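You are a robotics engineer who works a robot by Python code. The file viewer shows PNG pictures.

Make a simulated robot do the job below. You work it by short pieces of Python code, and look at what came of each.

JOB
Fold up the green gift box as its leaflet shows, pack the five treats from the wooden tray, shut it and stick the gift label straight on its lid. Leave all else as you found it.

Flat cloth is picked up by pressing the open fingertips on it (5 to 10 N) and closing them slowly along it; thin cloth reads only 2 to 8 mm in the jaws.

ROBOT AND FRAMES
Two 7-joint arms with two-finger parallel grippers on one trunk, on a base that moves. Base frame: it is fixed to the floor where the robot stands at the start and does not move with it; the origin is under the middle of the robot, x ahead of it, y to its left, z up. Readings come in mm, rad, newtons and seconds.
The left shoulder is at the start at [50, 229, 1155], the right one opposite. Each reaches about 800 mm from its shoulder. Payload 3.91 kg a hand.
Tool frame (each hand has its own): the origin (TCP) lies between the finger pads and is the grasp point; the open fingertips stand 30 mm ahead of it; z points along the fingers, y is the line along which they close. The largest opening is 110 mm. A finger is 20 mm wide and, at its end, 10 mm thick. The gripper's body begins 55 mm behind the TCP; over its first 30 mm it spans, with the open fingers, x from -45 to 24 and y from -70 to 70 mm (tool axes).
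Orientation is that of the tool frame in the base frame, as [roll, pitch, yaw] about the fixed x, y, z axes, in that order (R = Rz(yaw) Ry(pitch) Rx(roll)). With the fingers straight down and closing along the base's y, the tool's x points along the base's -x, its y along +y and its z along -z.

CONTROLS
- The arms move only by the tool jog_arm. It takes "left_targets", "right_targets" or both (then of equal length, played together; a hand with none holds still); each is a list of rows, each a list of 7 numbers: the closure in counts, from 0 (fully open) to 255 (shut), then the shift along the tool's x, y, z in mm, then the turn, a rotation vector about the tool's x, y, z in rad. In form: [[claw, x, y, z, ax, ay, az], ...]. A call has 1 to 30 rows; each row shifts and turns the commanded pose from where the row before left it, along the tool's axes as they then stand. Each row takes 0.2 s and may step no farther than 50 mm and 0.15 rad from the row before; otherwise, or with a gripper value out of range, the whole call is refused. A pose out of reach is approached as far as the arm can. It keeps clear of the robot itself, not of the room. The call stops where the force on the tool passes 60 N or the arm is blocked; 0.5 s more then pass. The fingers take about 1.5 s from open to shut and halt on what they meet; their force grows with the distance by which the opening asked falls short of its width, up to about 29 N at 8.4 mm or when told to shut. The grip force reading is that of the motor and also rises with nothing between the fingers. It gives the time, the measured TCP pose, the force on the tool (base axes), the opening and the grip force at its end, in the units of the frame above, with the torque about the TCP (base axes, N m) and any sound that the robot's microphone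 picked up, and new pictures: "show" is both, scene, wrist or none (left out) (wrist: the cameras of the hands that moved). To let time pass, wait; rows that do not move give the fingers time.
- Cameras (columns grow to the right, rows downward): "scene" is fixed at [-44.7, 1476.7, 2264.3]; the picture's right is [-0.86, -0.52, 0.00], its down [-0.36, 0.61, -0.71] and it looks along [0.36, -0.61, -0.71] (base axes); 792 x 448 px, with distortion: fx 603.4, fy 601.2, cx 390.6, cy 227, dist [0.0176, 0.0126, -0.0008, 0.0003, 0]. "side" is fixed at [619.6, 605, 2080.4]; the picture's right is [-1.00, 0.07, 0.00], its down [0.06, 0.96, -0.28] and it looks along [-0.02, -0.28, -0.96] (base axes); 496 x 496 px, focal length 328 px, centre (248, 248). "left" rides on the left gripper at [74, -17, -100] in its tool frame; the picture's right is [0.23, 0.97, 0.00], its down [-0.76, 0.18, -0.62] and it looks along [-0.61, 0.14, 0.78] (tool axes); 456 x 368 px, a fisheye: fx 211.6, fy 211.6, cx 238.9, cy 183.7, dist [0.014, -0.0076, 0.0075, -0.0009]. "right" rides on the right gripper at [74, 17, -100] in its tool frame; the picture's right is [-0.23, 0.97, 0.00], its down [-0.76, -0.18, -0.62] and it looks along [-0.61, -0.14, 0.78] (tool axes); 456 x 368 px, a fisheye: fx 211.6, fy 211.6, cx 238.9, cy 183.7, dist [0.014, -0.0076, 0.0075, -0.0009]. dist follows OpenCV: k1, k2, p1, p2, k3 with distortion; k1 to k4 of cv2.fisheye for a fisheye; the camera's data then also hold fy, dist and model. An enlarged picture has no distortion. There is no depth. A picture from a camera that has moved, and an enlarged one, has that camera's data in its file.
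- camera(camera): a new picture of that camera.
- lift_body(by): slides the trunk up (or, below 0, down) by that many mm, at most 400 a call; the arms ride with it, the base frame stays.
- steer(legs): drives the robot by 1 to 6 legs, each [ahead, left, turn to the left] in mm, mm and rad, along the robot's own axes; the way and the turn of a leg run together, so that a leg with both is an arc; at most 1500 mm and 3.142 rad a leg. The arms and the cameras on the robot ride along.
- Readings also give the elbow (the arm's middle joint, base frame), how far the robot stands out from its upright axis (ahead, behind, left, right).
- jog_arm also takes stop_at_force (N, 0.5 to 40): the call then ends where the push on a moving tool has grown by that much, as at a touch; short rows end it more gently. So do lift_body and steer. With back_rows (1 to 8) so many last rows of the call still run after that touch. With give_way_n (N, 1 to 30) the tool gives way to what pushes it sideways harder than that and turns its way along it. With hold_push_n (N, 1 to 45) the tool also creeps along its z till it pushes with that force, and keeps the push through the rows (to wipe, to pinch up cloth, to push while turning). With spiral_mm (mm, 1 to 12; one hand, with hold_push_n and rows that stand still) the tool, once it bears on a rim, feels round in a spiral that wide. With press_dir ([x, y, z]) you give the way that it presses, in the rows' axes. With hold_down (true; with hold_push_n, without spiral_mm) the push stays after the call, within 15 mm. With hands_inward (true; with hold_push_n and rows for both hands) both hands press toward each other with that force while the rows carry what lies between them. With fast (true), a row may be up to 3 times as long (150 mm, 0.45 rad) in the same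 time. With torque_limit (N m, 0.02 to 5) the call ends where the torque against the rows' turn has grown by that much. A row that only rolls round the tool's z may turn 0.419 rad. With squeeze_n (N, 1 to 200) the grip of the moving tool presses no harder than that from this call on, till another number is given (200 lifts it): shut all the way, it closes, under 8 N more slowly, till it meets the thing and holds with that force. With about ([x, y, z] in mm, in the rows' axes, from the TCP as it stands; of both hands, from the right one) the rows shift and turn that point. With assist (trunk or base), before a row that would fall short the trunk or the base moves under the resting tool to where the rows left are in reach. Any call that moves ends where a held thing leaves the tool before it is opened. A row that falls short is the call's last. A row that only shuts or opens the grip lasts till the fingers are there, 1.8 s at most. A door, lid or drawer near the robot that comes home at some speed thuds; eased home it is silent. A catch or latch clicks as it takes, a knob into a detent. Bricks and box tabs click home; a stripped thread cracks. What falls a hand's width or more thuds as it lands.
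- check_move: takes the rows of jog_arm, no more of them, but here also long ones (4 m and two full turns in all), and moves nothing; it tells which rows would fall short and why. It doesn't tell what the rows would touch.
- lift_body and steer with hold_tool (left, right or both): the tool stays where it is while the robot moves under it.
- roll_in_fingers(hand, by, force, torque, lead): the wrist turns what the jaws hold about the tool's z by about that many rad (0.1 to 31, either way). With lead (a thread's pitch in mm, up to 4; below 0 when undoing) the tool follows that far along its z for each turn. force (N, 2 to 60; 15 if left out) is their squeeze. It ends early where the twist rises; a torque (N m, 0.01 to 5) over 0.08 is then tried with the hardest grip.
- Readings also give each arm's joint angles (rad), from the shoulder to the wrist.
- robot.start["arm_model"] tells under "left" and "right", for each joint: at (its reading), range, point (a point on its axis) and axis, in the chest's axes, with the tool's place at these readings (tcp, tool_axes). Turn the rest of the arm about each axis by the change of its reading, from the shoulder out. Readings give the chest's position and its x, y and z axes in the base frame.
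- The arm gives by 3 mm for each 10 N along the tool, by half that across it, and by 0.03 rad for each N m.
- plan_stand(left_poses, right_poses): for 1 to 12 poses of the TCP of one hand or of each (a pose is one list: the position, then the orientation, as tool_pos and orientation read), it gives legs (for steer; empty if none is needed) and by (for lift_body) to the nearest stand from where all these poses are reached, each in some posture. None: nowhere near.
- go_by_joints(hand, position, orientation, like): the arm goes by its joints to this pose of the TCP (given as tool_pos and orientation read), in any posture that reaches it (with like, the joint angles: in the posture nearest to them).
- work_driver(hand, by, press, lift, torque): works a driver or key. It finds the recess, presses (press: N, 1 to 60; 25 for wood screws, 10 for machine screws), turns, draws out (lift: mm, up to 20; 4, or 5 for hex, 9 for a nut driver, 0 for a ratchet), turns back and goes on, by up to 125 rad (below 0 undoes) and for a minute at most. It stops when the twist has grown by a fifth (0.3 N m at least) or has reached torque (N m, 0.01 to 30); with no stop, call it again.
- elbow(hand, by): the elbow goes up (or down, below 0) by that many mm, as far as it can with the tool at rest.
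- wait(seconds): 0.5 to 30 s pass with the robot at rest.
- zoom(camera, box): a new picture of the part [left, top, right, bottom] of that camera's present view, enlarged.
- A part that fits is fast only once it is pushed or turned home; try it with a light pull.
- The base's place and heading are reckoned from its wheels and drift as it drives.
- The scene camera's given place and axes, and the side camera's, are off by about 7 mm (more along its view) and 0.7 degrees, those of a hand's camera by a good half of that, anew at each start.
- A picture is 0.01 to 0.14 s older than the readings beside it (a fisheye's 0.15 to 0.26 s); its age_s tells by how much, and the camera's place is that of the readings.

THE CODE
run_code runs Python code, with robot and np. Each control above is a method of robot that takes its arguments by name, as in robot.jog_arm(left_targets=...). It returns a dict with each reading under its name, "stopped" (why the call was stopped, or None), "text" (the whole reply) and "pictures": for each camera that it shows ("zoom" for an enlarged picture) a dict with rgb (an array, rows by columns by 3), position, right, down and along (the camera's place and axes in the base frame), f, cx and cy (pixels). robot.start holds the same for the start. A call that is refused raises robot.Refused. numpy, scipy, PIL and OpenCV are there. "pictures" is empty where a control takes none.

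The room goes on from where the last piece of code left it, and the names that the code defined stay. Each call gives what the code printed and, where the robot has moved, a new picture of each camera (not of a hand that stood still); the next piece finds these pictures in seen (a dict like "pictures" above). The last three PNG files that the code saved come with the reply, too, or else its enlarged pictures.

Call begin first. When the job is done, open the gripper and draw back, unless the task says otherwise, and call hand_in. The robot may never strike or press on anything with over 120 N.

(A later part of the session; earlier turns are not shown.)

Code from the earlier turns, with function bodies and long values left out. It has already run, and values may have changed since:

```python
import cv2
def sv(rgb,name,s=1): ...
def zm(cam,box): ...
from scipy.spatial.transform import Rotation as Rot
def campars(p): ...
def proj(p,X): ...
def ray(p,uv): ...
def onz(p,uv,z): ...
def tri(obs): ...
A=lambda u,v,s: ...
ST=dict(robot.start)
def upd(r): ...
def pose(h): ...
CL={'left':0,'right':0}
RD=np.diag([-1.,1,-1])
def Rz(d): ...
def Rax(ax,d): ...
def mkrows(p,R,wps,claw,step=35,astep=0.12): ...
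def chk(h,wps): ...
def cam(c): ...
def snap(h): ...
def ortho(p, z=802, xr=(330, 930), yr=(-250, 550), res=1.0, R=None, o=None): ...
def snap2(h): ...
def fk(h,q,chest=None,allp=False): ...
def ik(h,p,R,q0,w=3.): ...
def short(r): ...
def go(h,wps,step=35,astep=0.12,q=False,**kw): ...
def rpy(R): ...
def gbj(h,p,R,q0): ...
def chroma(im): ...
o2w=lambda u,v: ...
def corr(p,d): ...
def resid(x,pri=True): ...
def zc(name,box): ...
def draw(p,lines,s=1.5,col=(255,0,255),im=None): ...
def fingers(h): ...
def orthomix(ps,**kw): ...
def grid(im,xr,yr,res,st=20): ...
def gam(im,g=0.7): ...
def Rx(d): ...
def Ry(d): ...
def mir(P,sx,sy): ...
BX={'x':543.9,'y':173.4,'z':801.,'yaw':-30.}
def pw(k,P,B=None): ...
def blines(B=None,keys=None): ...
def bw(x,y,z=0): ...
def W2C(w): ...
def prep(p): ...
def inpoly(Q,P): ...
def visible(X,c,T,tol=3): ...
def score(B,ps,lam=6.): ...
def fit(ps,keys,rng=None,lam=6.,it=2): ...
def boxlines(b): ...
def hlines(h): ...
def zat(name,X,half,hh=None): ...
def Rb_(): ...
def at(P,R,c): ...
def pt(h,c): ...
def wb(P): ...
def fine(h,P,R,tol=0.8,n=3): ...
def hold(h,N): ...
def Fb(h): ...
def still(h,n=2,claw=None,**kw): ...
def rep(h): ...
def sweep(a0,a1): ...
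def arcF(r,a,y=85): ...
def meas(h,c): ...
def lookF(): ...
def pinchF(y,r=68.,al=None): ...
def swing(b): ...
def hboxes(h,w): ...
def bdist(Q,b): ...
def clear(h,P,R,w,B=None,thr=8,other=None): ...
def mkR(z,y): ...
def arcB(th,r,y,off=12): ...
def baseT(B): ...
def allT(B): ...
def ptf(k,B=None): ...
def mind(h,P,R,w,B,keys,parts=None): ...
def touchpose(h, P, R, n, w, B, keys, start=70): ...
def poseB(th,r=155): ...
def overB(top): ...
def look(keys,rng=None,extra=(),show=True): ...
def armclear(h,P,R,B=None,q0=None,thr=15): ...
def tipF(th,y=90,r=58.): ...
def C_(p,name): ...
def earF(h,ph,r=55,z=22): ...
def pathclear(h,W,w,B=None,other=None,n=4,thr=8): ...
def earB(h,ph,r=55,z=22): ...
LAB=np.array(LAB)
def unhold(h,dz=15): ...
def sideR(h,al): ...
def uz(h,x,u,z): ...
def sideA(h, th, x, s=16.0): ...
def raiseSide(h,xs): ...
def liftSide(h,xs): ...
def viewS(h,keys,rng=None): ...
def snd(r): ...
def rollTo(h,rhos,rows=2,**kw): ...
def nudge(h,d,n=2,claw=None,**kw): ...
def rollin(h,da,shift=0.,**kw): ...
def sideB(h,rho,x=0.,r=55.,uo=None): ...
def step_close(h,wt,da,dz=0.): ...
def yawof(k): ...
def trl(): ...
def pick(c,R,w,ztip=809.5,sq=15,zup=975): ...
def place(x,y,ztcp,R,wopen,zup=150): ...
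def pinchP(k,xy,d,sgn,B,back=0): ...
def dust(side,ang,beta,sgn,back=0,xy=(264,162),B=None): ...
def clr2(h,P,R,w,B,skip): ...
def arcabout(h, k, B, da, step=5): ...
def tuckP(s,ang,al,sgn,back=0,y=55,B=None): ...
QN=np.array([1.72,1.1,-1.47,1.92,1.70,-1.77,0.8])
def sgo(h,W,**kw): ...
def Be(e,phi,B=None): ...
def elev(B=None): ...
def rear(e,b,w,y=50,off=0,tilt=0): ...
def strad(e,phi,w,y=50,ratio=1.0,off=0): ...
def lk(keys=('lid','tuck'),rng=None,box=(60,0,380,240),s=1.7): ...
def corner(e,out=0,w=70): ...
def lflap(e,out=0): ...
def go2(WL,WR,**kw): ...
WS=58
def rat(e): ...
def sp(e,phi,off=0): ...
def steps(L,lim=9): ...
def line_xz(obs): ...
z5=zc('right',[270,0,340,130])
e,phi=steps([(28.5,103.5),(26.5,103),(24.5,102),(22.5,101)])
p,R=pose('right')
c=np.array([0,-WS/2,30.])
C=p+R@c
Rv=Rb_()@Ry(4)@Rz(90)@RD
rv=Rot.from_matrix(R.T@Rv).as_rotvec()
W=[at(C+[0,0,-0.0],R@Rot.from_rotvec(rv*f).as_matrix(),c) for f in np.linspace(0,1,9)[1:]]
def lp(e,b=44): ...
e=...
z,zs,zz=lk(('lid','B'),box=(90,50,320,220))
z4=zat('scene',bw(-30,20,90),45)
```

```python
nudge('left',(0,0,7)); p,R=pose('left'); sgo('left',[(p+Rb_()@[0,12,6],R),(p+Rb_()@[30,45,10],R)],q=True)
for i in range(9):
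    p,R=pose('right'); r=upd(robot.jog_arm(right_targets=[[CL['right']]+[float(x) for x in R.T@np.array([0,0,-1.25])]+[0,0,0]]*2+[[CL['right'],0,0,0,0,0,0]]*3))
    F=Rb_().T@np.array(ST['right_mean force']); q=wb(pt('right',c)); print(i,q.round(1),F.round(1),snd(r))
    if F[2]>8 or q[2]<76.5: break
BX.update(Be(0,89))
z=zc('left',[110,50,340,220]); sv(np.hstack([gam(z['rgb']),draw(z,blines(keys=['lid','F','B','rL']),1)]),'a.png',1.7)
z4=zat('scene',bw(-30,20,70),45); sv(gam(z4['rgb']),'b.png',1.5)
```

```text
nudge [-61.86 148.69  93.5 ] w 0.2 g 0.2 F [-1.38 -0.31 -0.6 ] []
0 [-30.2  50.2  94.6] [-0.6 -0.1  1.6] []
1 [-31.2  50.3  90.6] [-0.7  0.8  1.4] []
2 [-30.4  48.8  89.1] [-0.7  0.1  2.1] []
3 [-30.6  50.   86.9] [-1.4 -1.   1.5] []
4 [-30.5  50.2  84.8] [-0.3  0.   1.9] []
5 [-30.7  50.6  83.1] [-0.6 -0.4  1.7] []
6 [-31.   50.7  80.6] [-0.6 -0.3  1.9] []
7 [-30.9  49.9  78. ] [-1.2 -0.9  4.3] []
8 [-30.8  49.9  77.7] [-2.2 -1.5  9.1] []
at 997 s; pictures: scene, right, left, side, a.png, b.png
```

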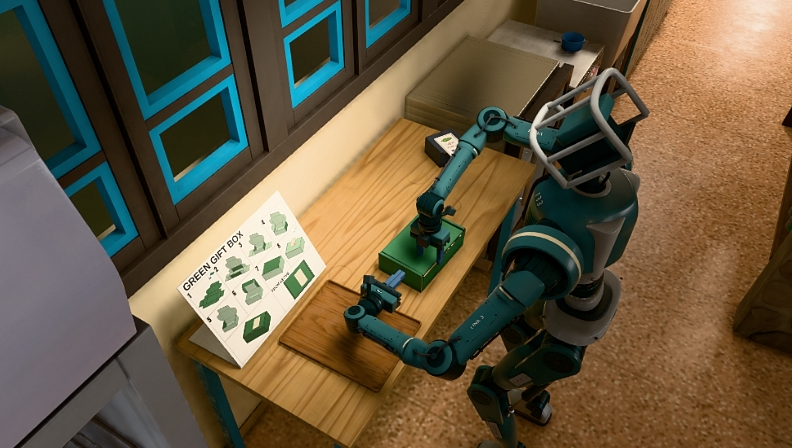

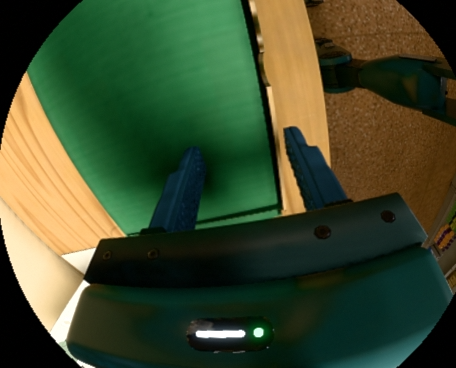

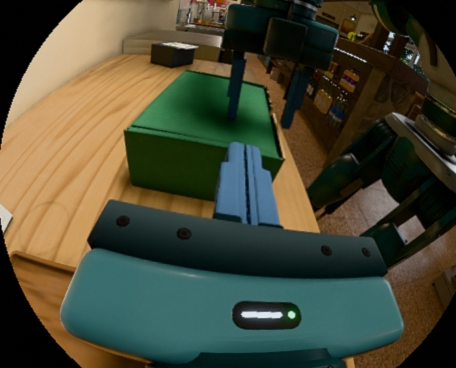

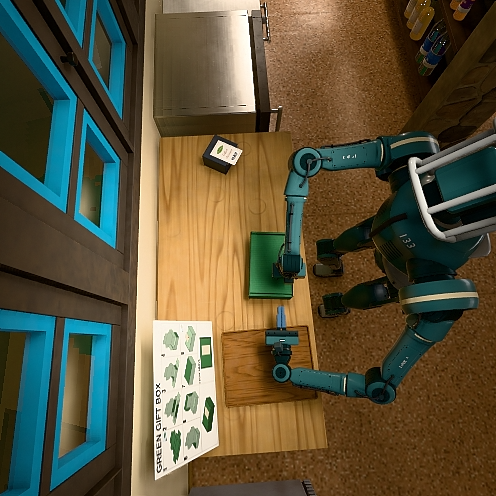

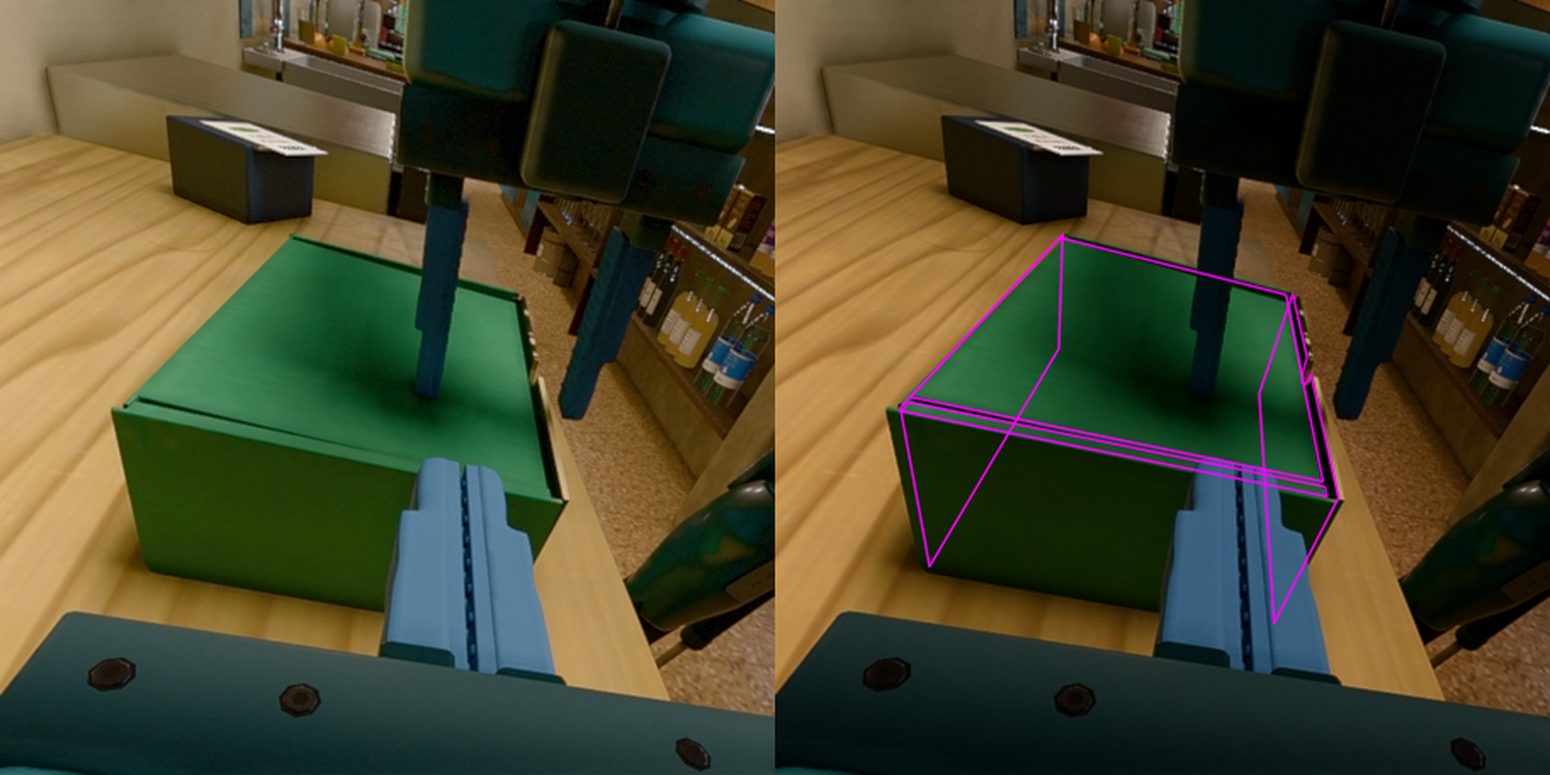

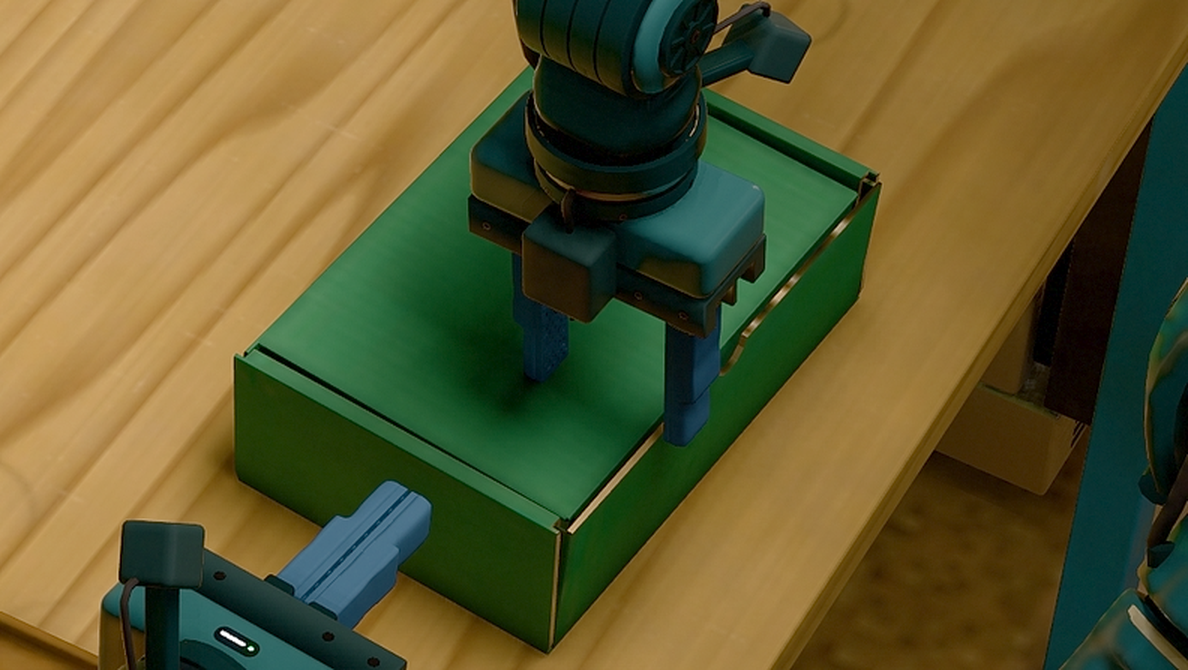

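```python
p,R=pose('right')
for i in range(3):
    r=upd(robot.jog_arm(right_targets=[[CL['right']]+[float(x) for x in R.T@np.array([0,0,1.5])]+[0,0,0]]*3+[[CL['right'],0,0,0,0,0,0]]*3))
    print(wb(pt('right',c)).round(1),ST['right_mean force'])
p,R=pose('right'); sgo('right',[(p+[0,0,70],R)],step=10)
za=zc('left',[230,110,310,190]); zb=zat('scene',bw(-70,100,80),14)
upd(robot.wait(seconds=10))
zc_=zc('left',[230,110,310,190]); zd=zat('scene',bw(-70,100,80),14)
sv(np.hstack([gam(za['rgb']),gam(zc_['rgb'])]),'a.png',1.6); sv(np.hstack([gam(zb['rgb']),gam(zd['rgb'])]),'b.png',1.0)
```

```text
[-31.5  48.6  79.4] [-0.15, 0.11, 0.05]
[-29.8  49.4  82.2] [-0.16, 0.09, -0.12]
[-30.4  50.4  87.2] [-0.12, 0.19, -0.13]
right p [451.6 373.2 987.9] z [-0.07, 0.0, -1.0] y [-0.99, 0.08, 0.07] F [ 0.   0.5 -0.6] w 57.5 g 0.0 |
at 1013 s; pictures: scene, right, side, a.png, b.png
```

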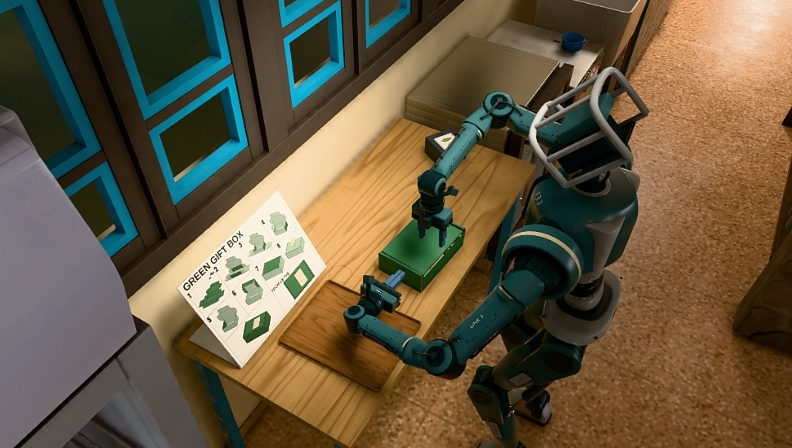

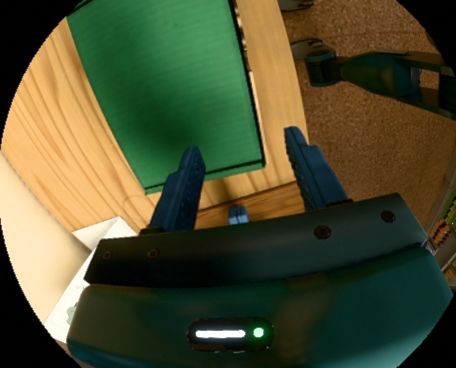

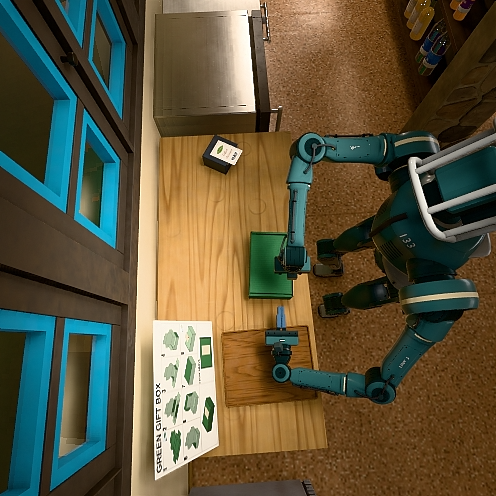

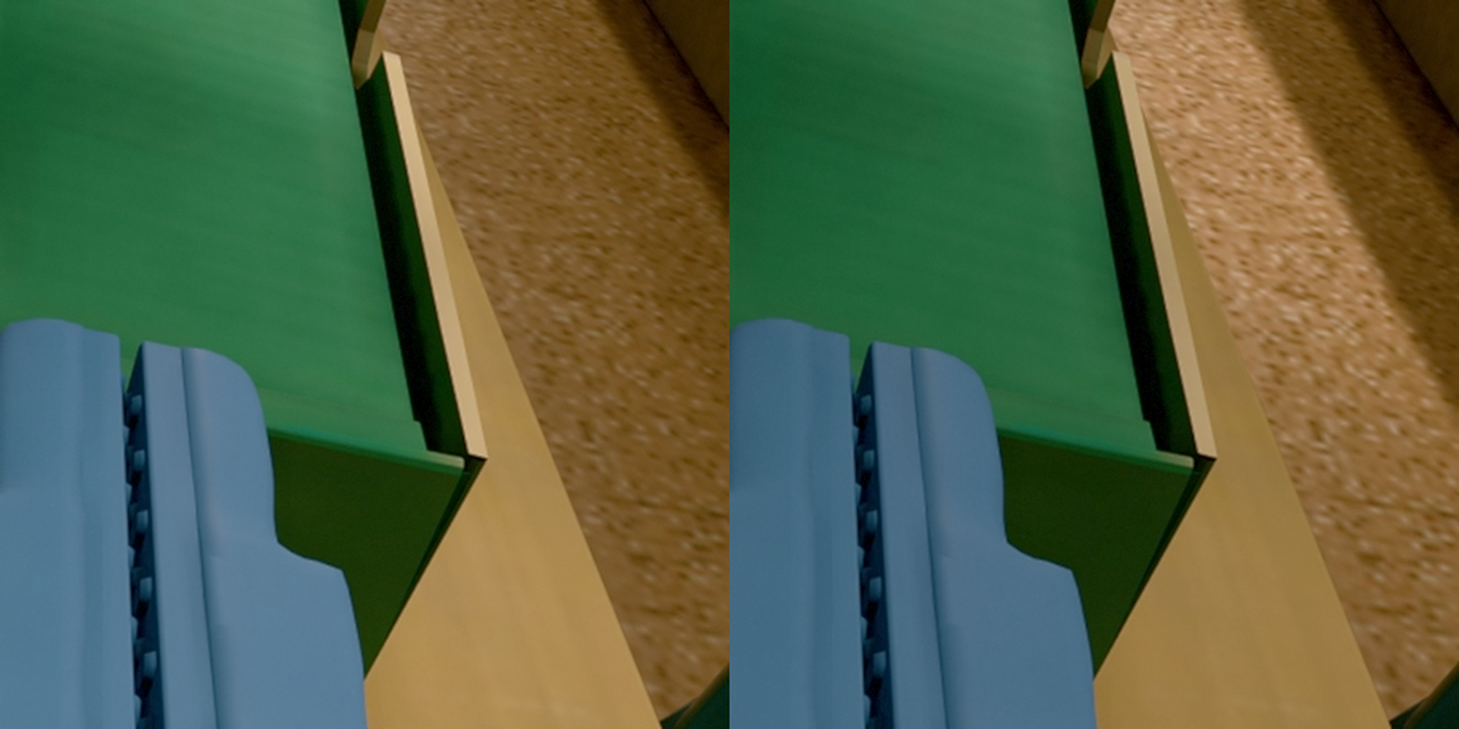

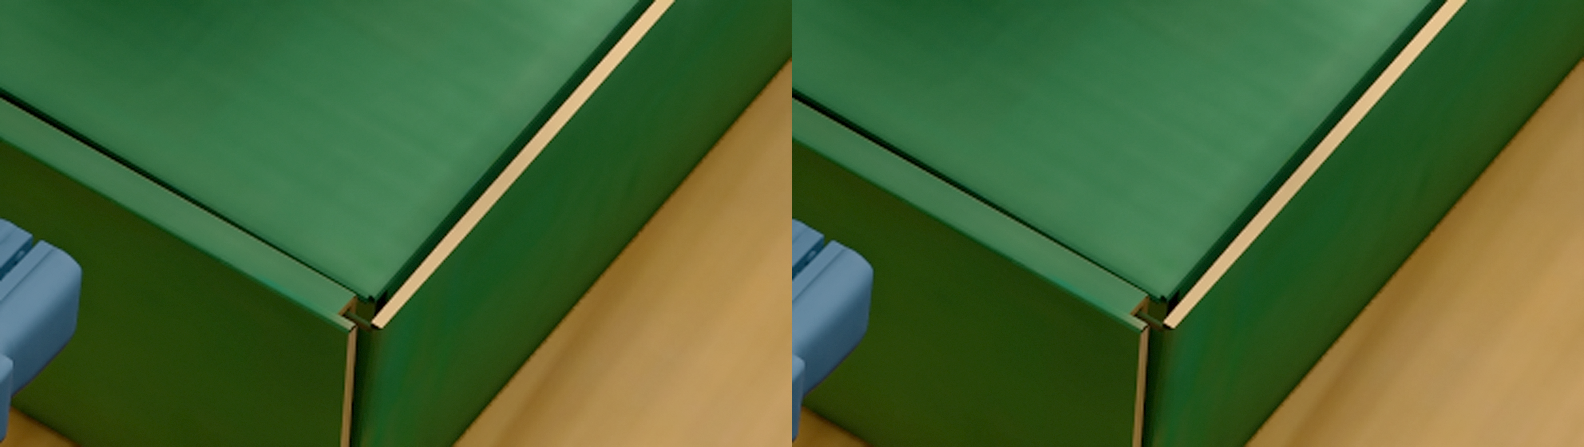

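```python
p,R=pose('left'); sgo('left',[(p+[0,40,90],R),(np.array([440,590,1030.]),RD)])
LAB=np.array(LAB) ; print(LAB)
cl=LAB.mean(0)
W=[(np.array([470,200,1020.]),Rz(40)@RD),(np.array([590,-120,990.]),Rz(-30)@RD)]
sgo('right',W); still('right',2,claw=W2C(90)); still('right',4)
z=zat('right',cl,75); sv(gam(z['rgb']),'a.png',2)
z2=zat('scene',cl,28); sv(gam(z2['rgb']),'b.png',1.5)
```

```text
left p [ 438.6  588.4 1028.3] z [0.0, -0.0, -1.0] y [-0.01, 1.0, -0.0] F [-0.2 -0.4 -0.2] w 0.2 g 0.1 | 
[[ 683.1  -229.72  875.05]
 [ 720.82 -163.31  875.54]
 [ 621.49 -106.39  875.91]
 [ 583.91 -172.31  876.03]]
right p [ 589.7 -117.8  992.4] z [0.0, -0.0, -1.0] y [0.5, 0.87, -0.0] F [-0.5  0.9 -0.4] w 57.5 g 0.2 |
at 1023 s; pictures: scene, right, left, side, a.png, b.png
```

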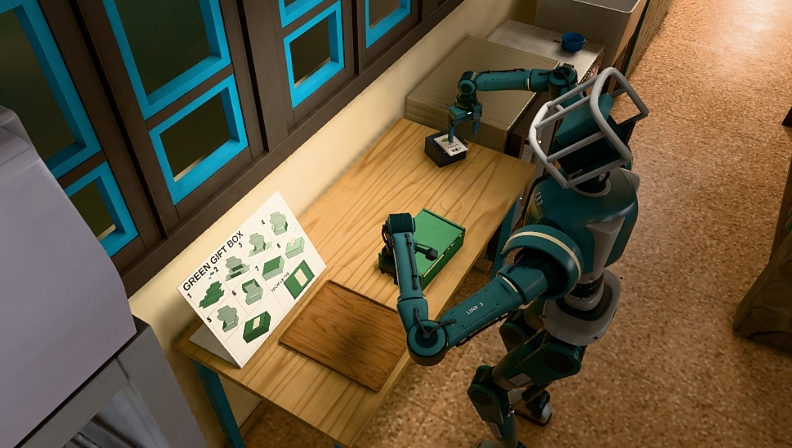

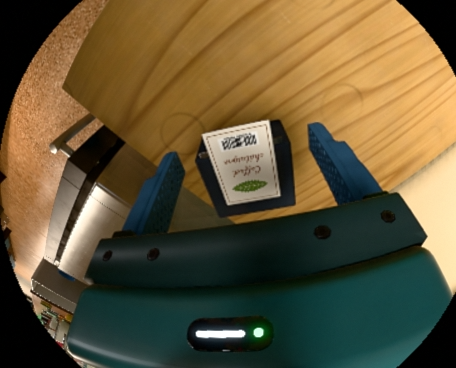

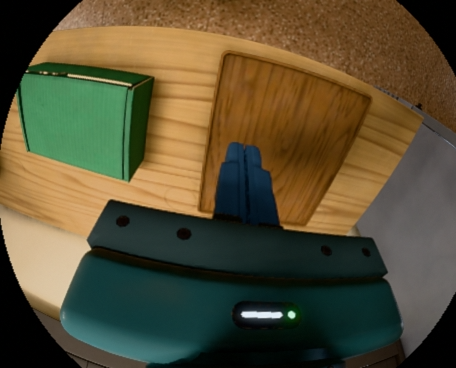

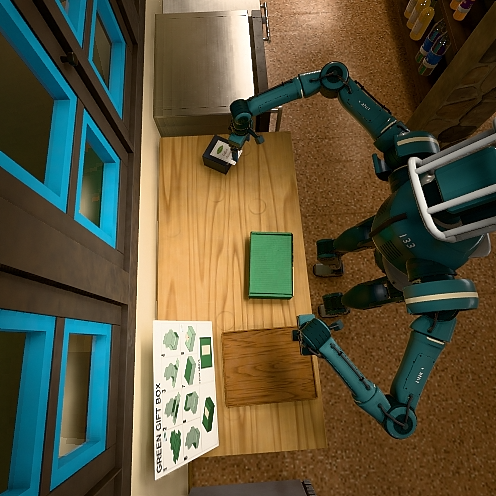

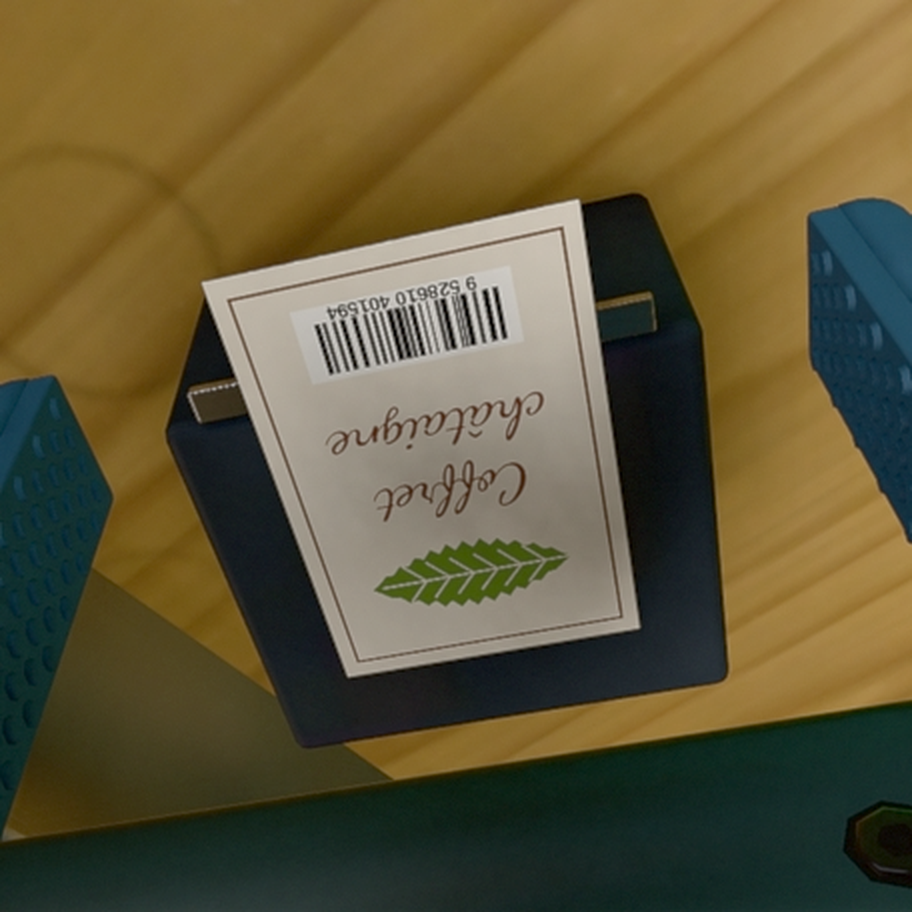

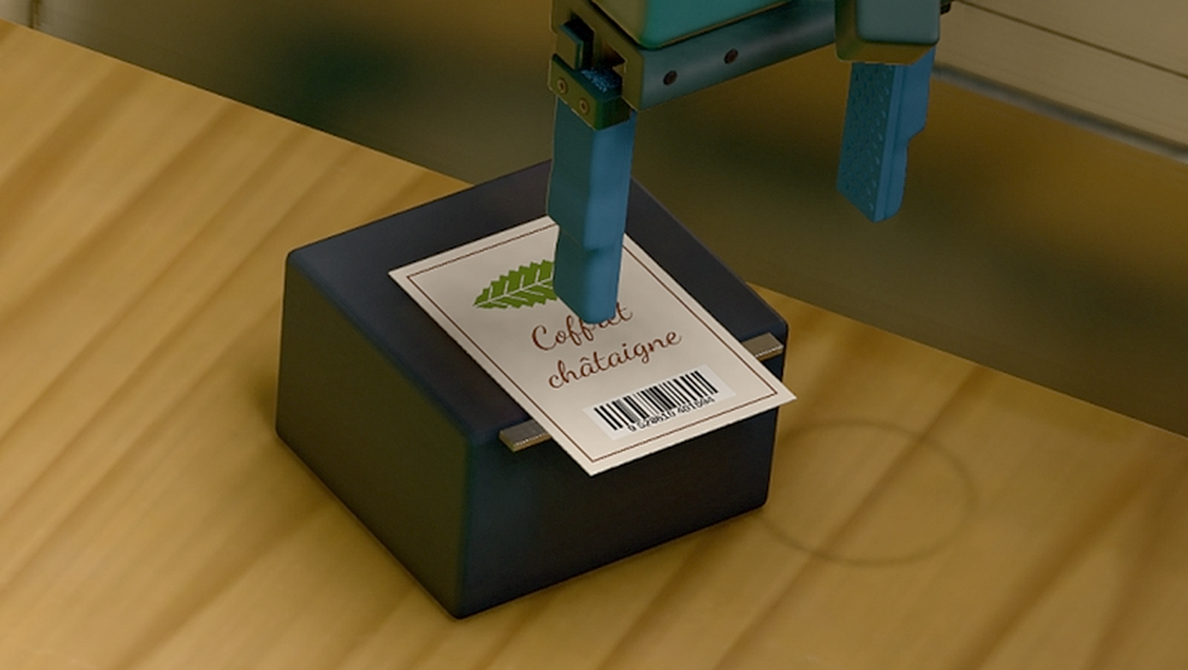

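```python
pr={'nl':((580,199),(589,476)),'nr':((203,282),(796,400)),'fl':((640,629),(388,271)),'bl':((652,292),(514,450)),'br':((188,386),(783,349))}
LP={}
for k,(a,b) in pr.items():
    X,e=tri([(z,A(*a,2)),(z2,A(*b,1.5))]); LP[k]=X; print(k,X.round(1),e, 'hand only',onz(z,A(*a,2),875.6).round(1))
LP['fr']=onz(z,A(347,677,2),875.6); print(LP['fr'])
u=(LP['fl']-LP['nl']); u/=np.linalg.norm(u); print('yaw',np.degrees(np.arctan2(u[1],u[0])),'overhang',(LP['bl']-LP['nl'])@u,(LP['br']-LP['nr'])@u)
D0=dict(scene=z2,side=zat('side',cl,22))
for sg in (1,-1):
  for pit in (0,10):
    d=Rz(-30)@Ry(pit)@np.array([1,0,0.]); R=mkR(d,(0,0,sg)); P=(LP['nl']+LP['nr'])/2-d*15
    q=QN.copy()
    for _ in range(4): q,e=ik('right',P,R,q)
    d2=Rb_()@Ry(15)@np.array([1,0,0.]); R2=mkR(d2,(0,0,sg)); q2=q.copy()
    for _ in range(4): q2,e2=ik('right',bw(-72,-20,112),R2,q2)
    print(sg,pit,q.round(2),round(e,1),'|',q2.round(2),round(e2,1),'cam',R[:,0].round(2))
```

```text
nl [ 621.5 -105.9  875.6] [0.2, 0.2] hand only [ 621.3 -105.9  875.6]
nr [ 583.4 -172.6  875. ] [0.2, 0.2] hand only [ 583.1 -172.4  875.6]
fl [ 720.6 -163.   876.8] [0.2, 0.2] hand only [ 721.8 -163.6  875.6]
bl [ 647.8 -107.3  873.8] [0.0, 0.0] hand only [ 646.9 -107.   875.6]
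br [ 597.5 -193.5  875. ] [0.4, 0.4] hand only [ 596.9 -193.2  875.6]
[ 683.13 -230.45  875.6 ]
yaw -29.950872734286353 overhang 23.494647896963183 22.58263904678624
1 0 [ 0.11 -0.1   0.5   1.5  -1.57 -0.03  3.  ] 4.9 | [-0.56 -0.4  -0.58  1.95 -1.52 -0.51  2.54] 0.0 cam [ 0.5   0.87 -0.  ]
1 10 [ 0.75  1.04 -1.48  1.59  2.61  1.17  0.58] 0.0 | [ 0.64  0.26 -1.68  1.95  2.44  1.81  0.02] 0.0 cam [0.5  0.87 0.  ]
-1 0 [ 1.36  0.75 -2.56  1.48 -0.28 -1.51  1.13] 0.0 | [ 1.01  0.15 -2.03  1.95 -0.33 -2.01  0.39] 0.0 cam [-0.5  -0.87 -0.  ]
-1 10 [ 1.36  0.91 -2.37  1.59 -0.29 -1.32  0.94] 0.0 | [ 1.01  0.15 -2.03  1.95 -0.33 -2.01  0.39] 0.0 cam [-0.5  -0.87  0.  ]
at 1023 s; pictures: 1544_zoom.png
```

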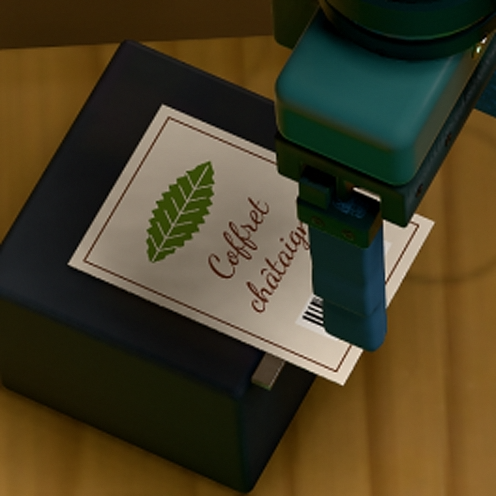

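```python
uL=Rz(-30)@np.array([1,0,0.]); mid=(LP['nl']+LP['nr'])/2; mid[2]=875.6
RL=mkR((1,0,0),(0,0,-1)); TIP=mid+uL*14; PL=TIP-RL[:,2]*30
for base in (0,-60,-100):
    d2=Rb_()@Ry(9)@Rz(30)@np.array([1,0,0.]); R2=Rb_()@Ry(9)@Rz(30)@RL; P2=bw(-43,-20,97)-R2[:,2]*30+[-base,0,0]
    q=QN.copy()
    for _ in range(5): q,e=ik('right',P2,R2,q)
    print(base,q.round(2),e.round(1))
W=[(np.array([520,-130,1010.]),Rz(80)@RD),(np.array([520,-140,940.]),RL,W2C(30)),(PL-RL[:,2]*45,RL)]
chk('right',W+[(PL,RL),(PL-uL*100,RL)])
sgo('right',W); fine('right',PL-RL[:,2]*45,RL); rep('right'); print(ST['right_elbow'],ST['right_joint angles'])
LL=[np.array([LP[k] for k in('nl','nr','fr','fl','nl')])]
z=zc('right',[160,60,340,220]); sv(draw(z,LL,2),'a.png')
z2=zat('scene',mid,28); sv(gam(z2['rgb']),'b.png',1.5)
```

```text
0 [ 1.36  0.17 -2.56  2.05 -0.54 -1.7   0.83] 0.0
-60 [ 1.43  0.21 -2.52  1.92 -0.52 -1.51  0.89] 0.0
-100 [ 1.43  0.26 -2.46  1.82 -0.54 -1.36  0.89] 0.0
every row is in reach
right p [ 541.3 -146.1  876. ] z [1.0, -0.0, -0.0] y [-0.0, 0.01, -1.0] F [ 0.2 -0.3  0.2] w 29.8 g 0.0 | 
right p [ 539.5 -145.9  876.2] z [1.0, -0.0, -0.0] y [-0.0, 0.0, -1.0] F [ 0.4 -0.5  0.9] w 29.8 g 0.1 | 
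[214.7, -202.4, 1138.7] [1.079, 1.192, -2.169, 1.51, -1.227, -1.127, 1.292]
at 1033 s; pictures: scene, right, side, a.png, b.png
```

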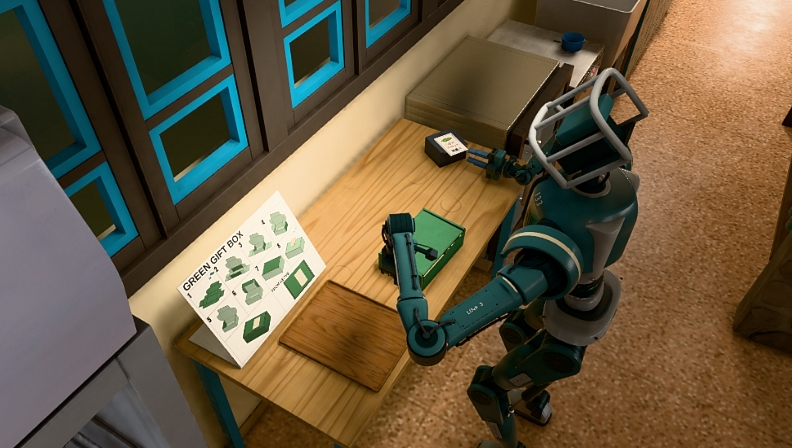

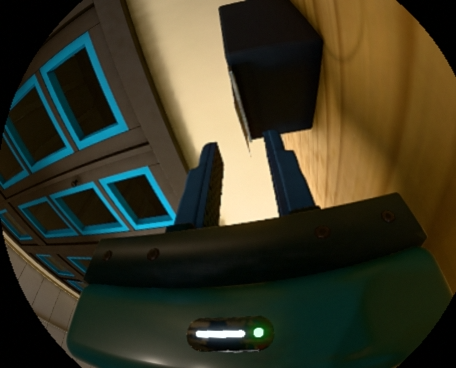

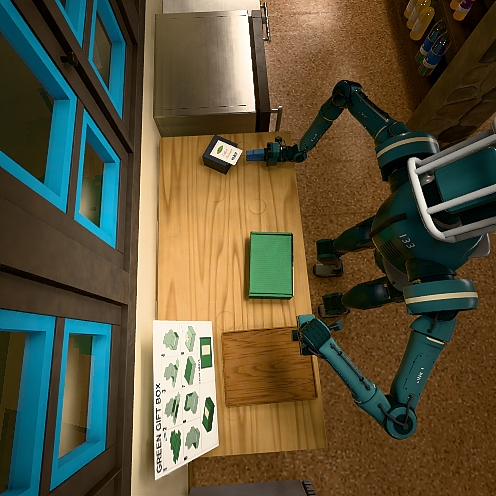

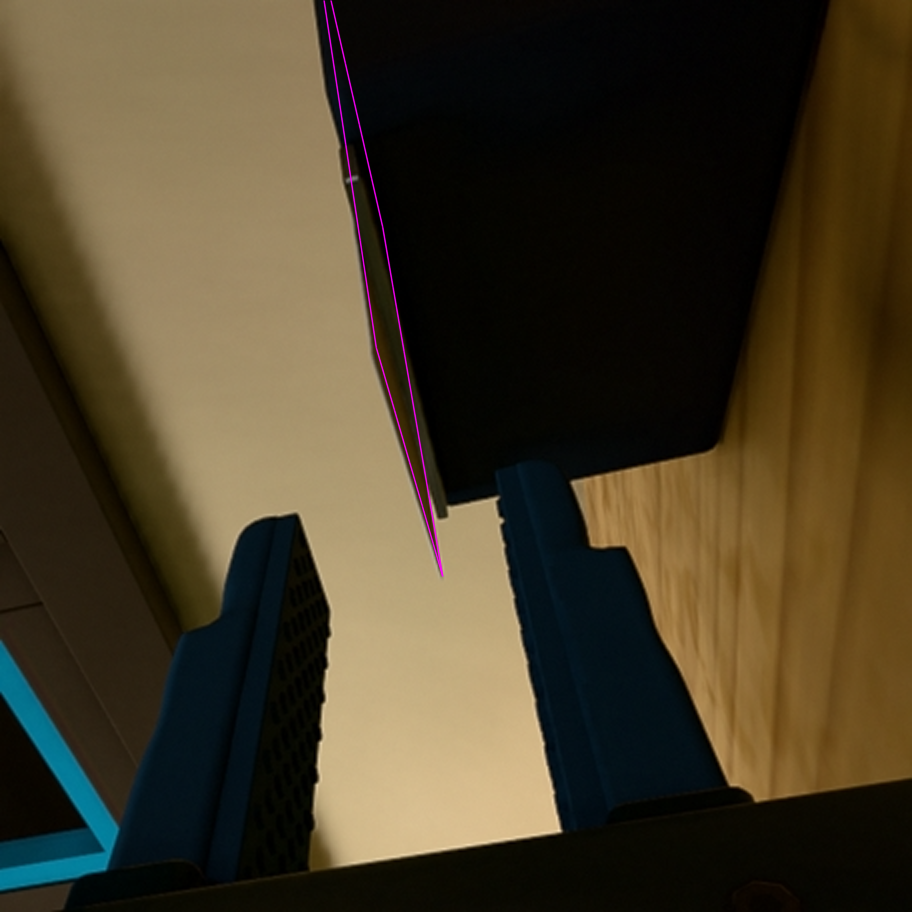

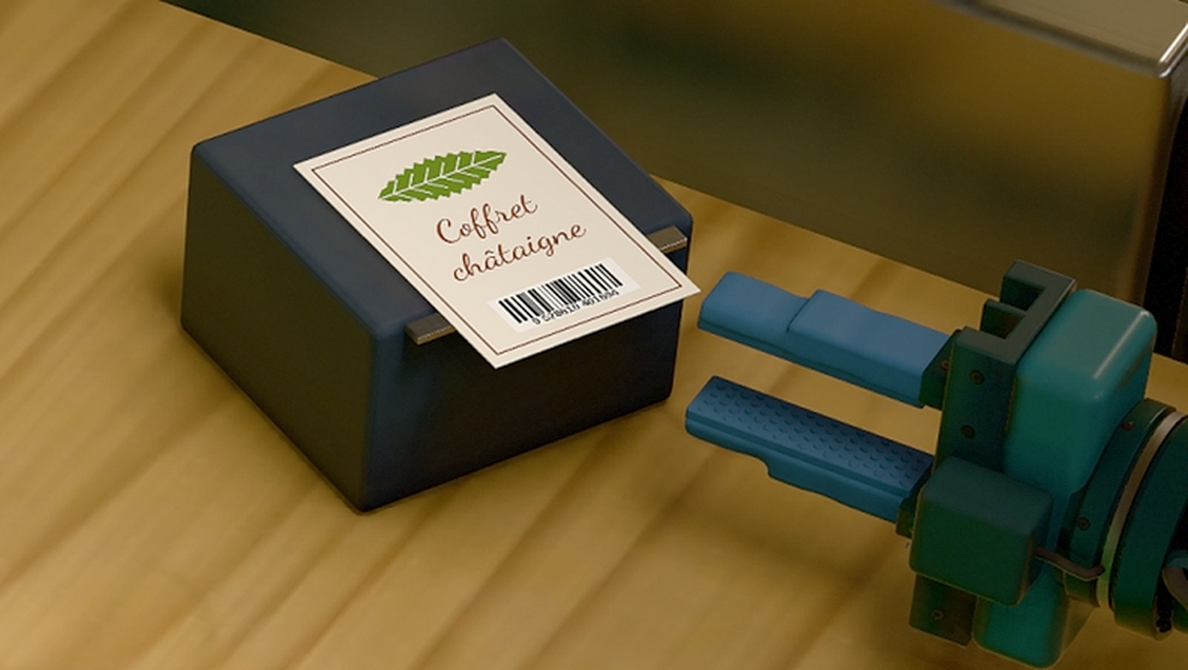

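```python
PL[2]=876.0
sgo('right',[(PL-RL[:,2]*10,RL,W2C(14))],step=8,q=True); sgo('right',[(PL,RL)],step=3,q=True); fine('right',PL,RL,tol=0.6,n=4); rep('right')
print('depth',(pt('right',(10,0,30))-mid)@uL,(pt('right',(-10,0,30))-mid)@uL)
z=zc('right',[200,90,290,180]); sv(draw(z,LL,2,im=cv2.resize(gam(z['rgb']),None,fx=2,fy=2,interpolation=cv2.INTER_CUBIC)),'a.png')
z2=zat('scene',mid,16); sv(gam(z2['rgb']),'b.png',1.5)
```

```text
right p [ 584.1 -145.4  876.5] z [1.0, 0.01, -0.0] y [-0.0, -0.0, -1.0] F [-0.1 -0.4  0.2] w 13.8 g 0.0 | 
depth 18.11474163260897 8.01456030725566
at 1038 s; pictures: scene, right, side, a.png, b.png
```

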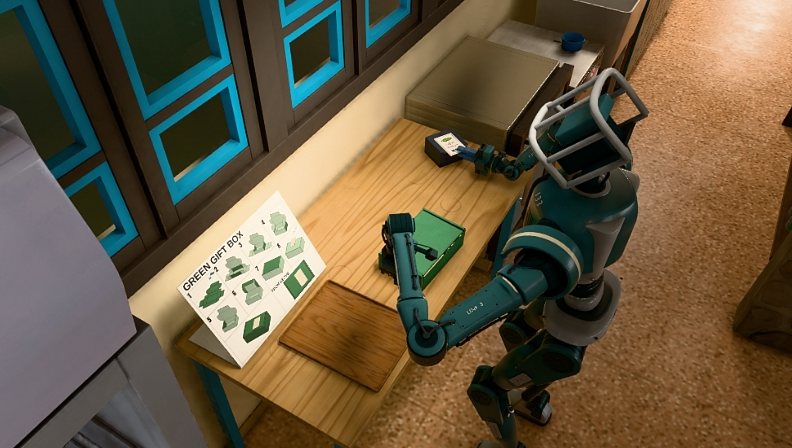

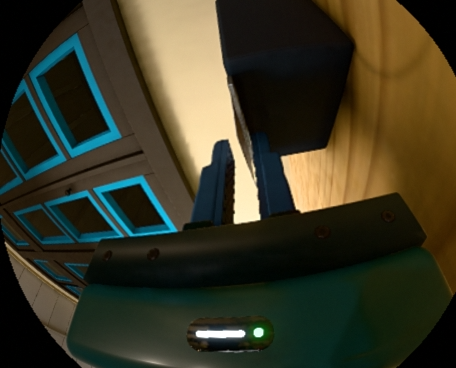

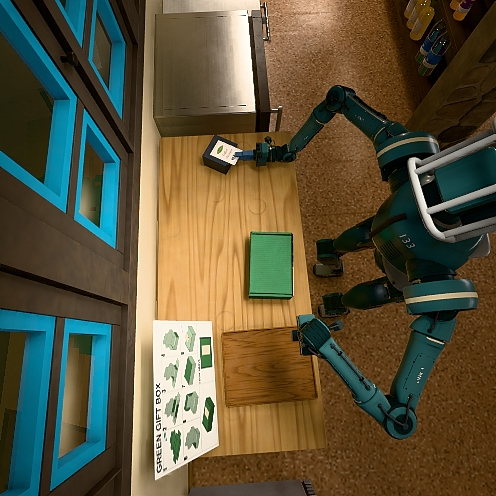

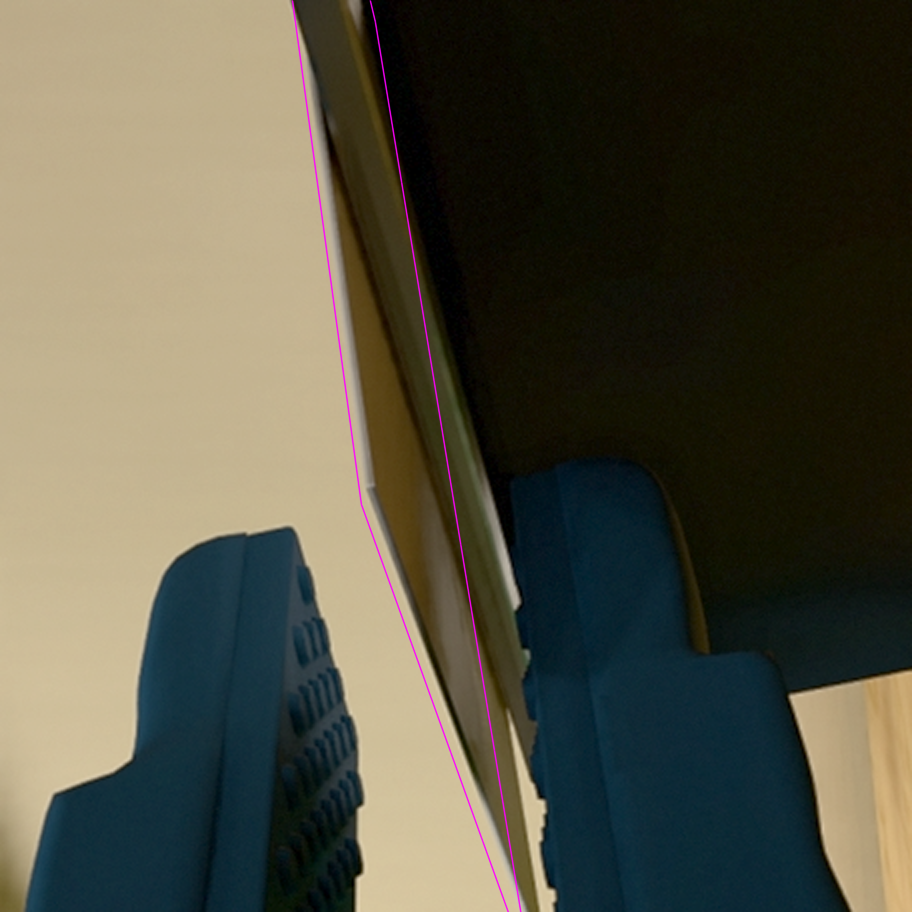

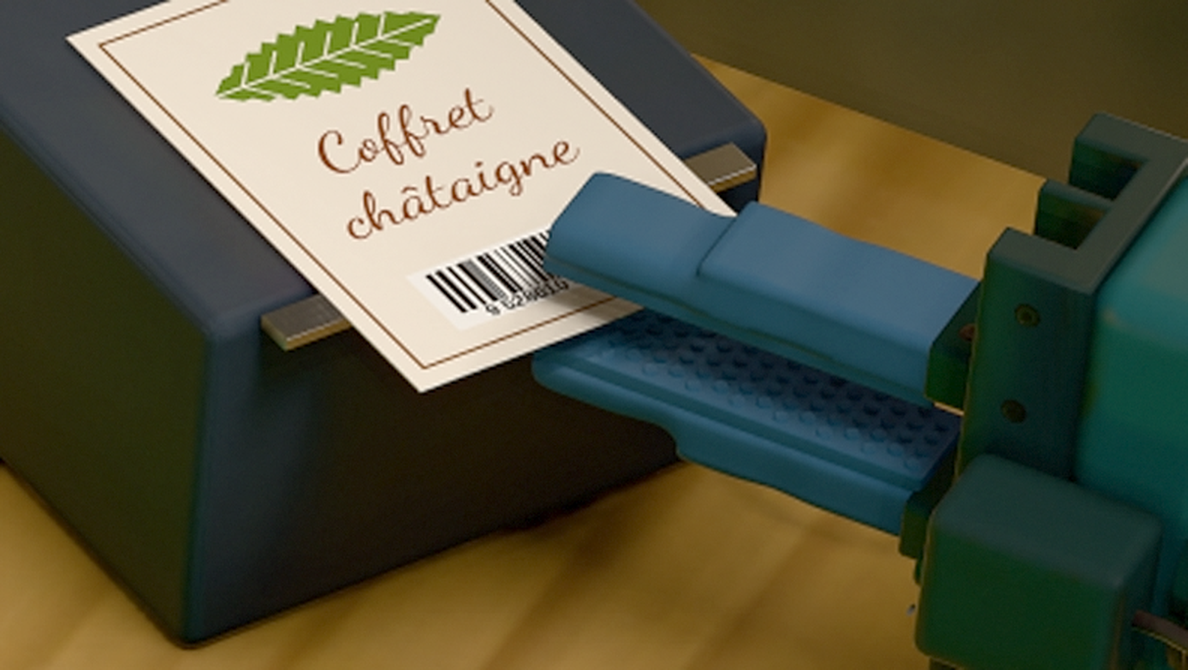

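```python
p,R=pose('right')
upd(robot.jog_arm(right_targets=[[CL['right']]+[float(x) for x in R.T@np.array([1.5,0,-1.0])]+[0,0,0]]+[[CL['right'],0,0,0,0,0,0]]*2)); rep('right')
still('right',6,claw=255,squeeze_n=200); rep('right'); print(ST.get('right_mean force'))
PG,RG=pose('right')
z=zc('right',[200,90,290,180]); sv(draw(z,LL,2,im=cv2.resize(gam(z['rgb']),None,fx=2,fy=2,interpolation=cv2.INTER_CUBIC)),'a.png')
z2=zat('scene',cl,24); sv(draw(z2,LL,1.5),'b.png')
```

```text
right p [ 586.2 -146.9  873.8] z [1.0, 0.01, -0.0] y [-0.0, -0.0, -1.0] F [0.  0.9 0.1] w 13.8 g 0.1 | 
right p [ 586.3 -146.8  873.9] z [1.0, 0.0, 0.01] y [0.01, 0.0, -1.0] F [-0.7 -0.4  2. ] w 0.0 g 27.5 | 
[-0.01, -0.14, 0.92]
at 1041 s; pictures: scene, right, side, a.png, b.png
```

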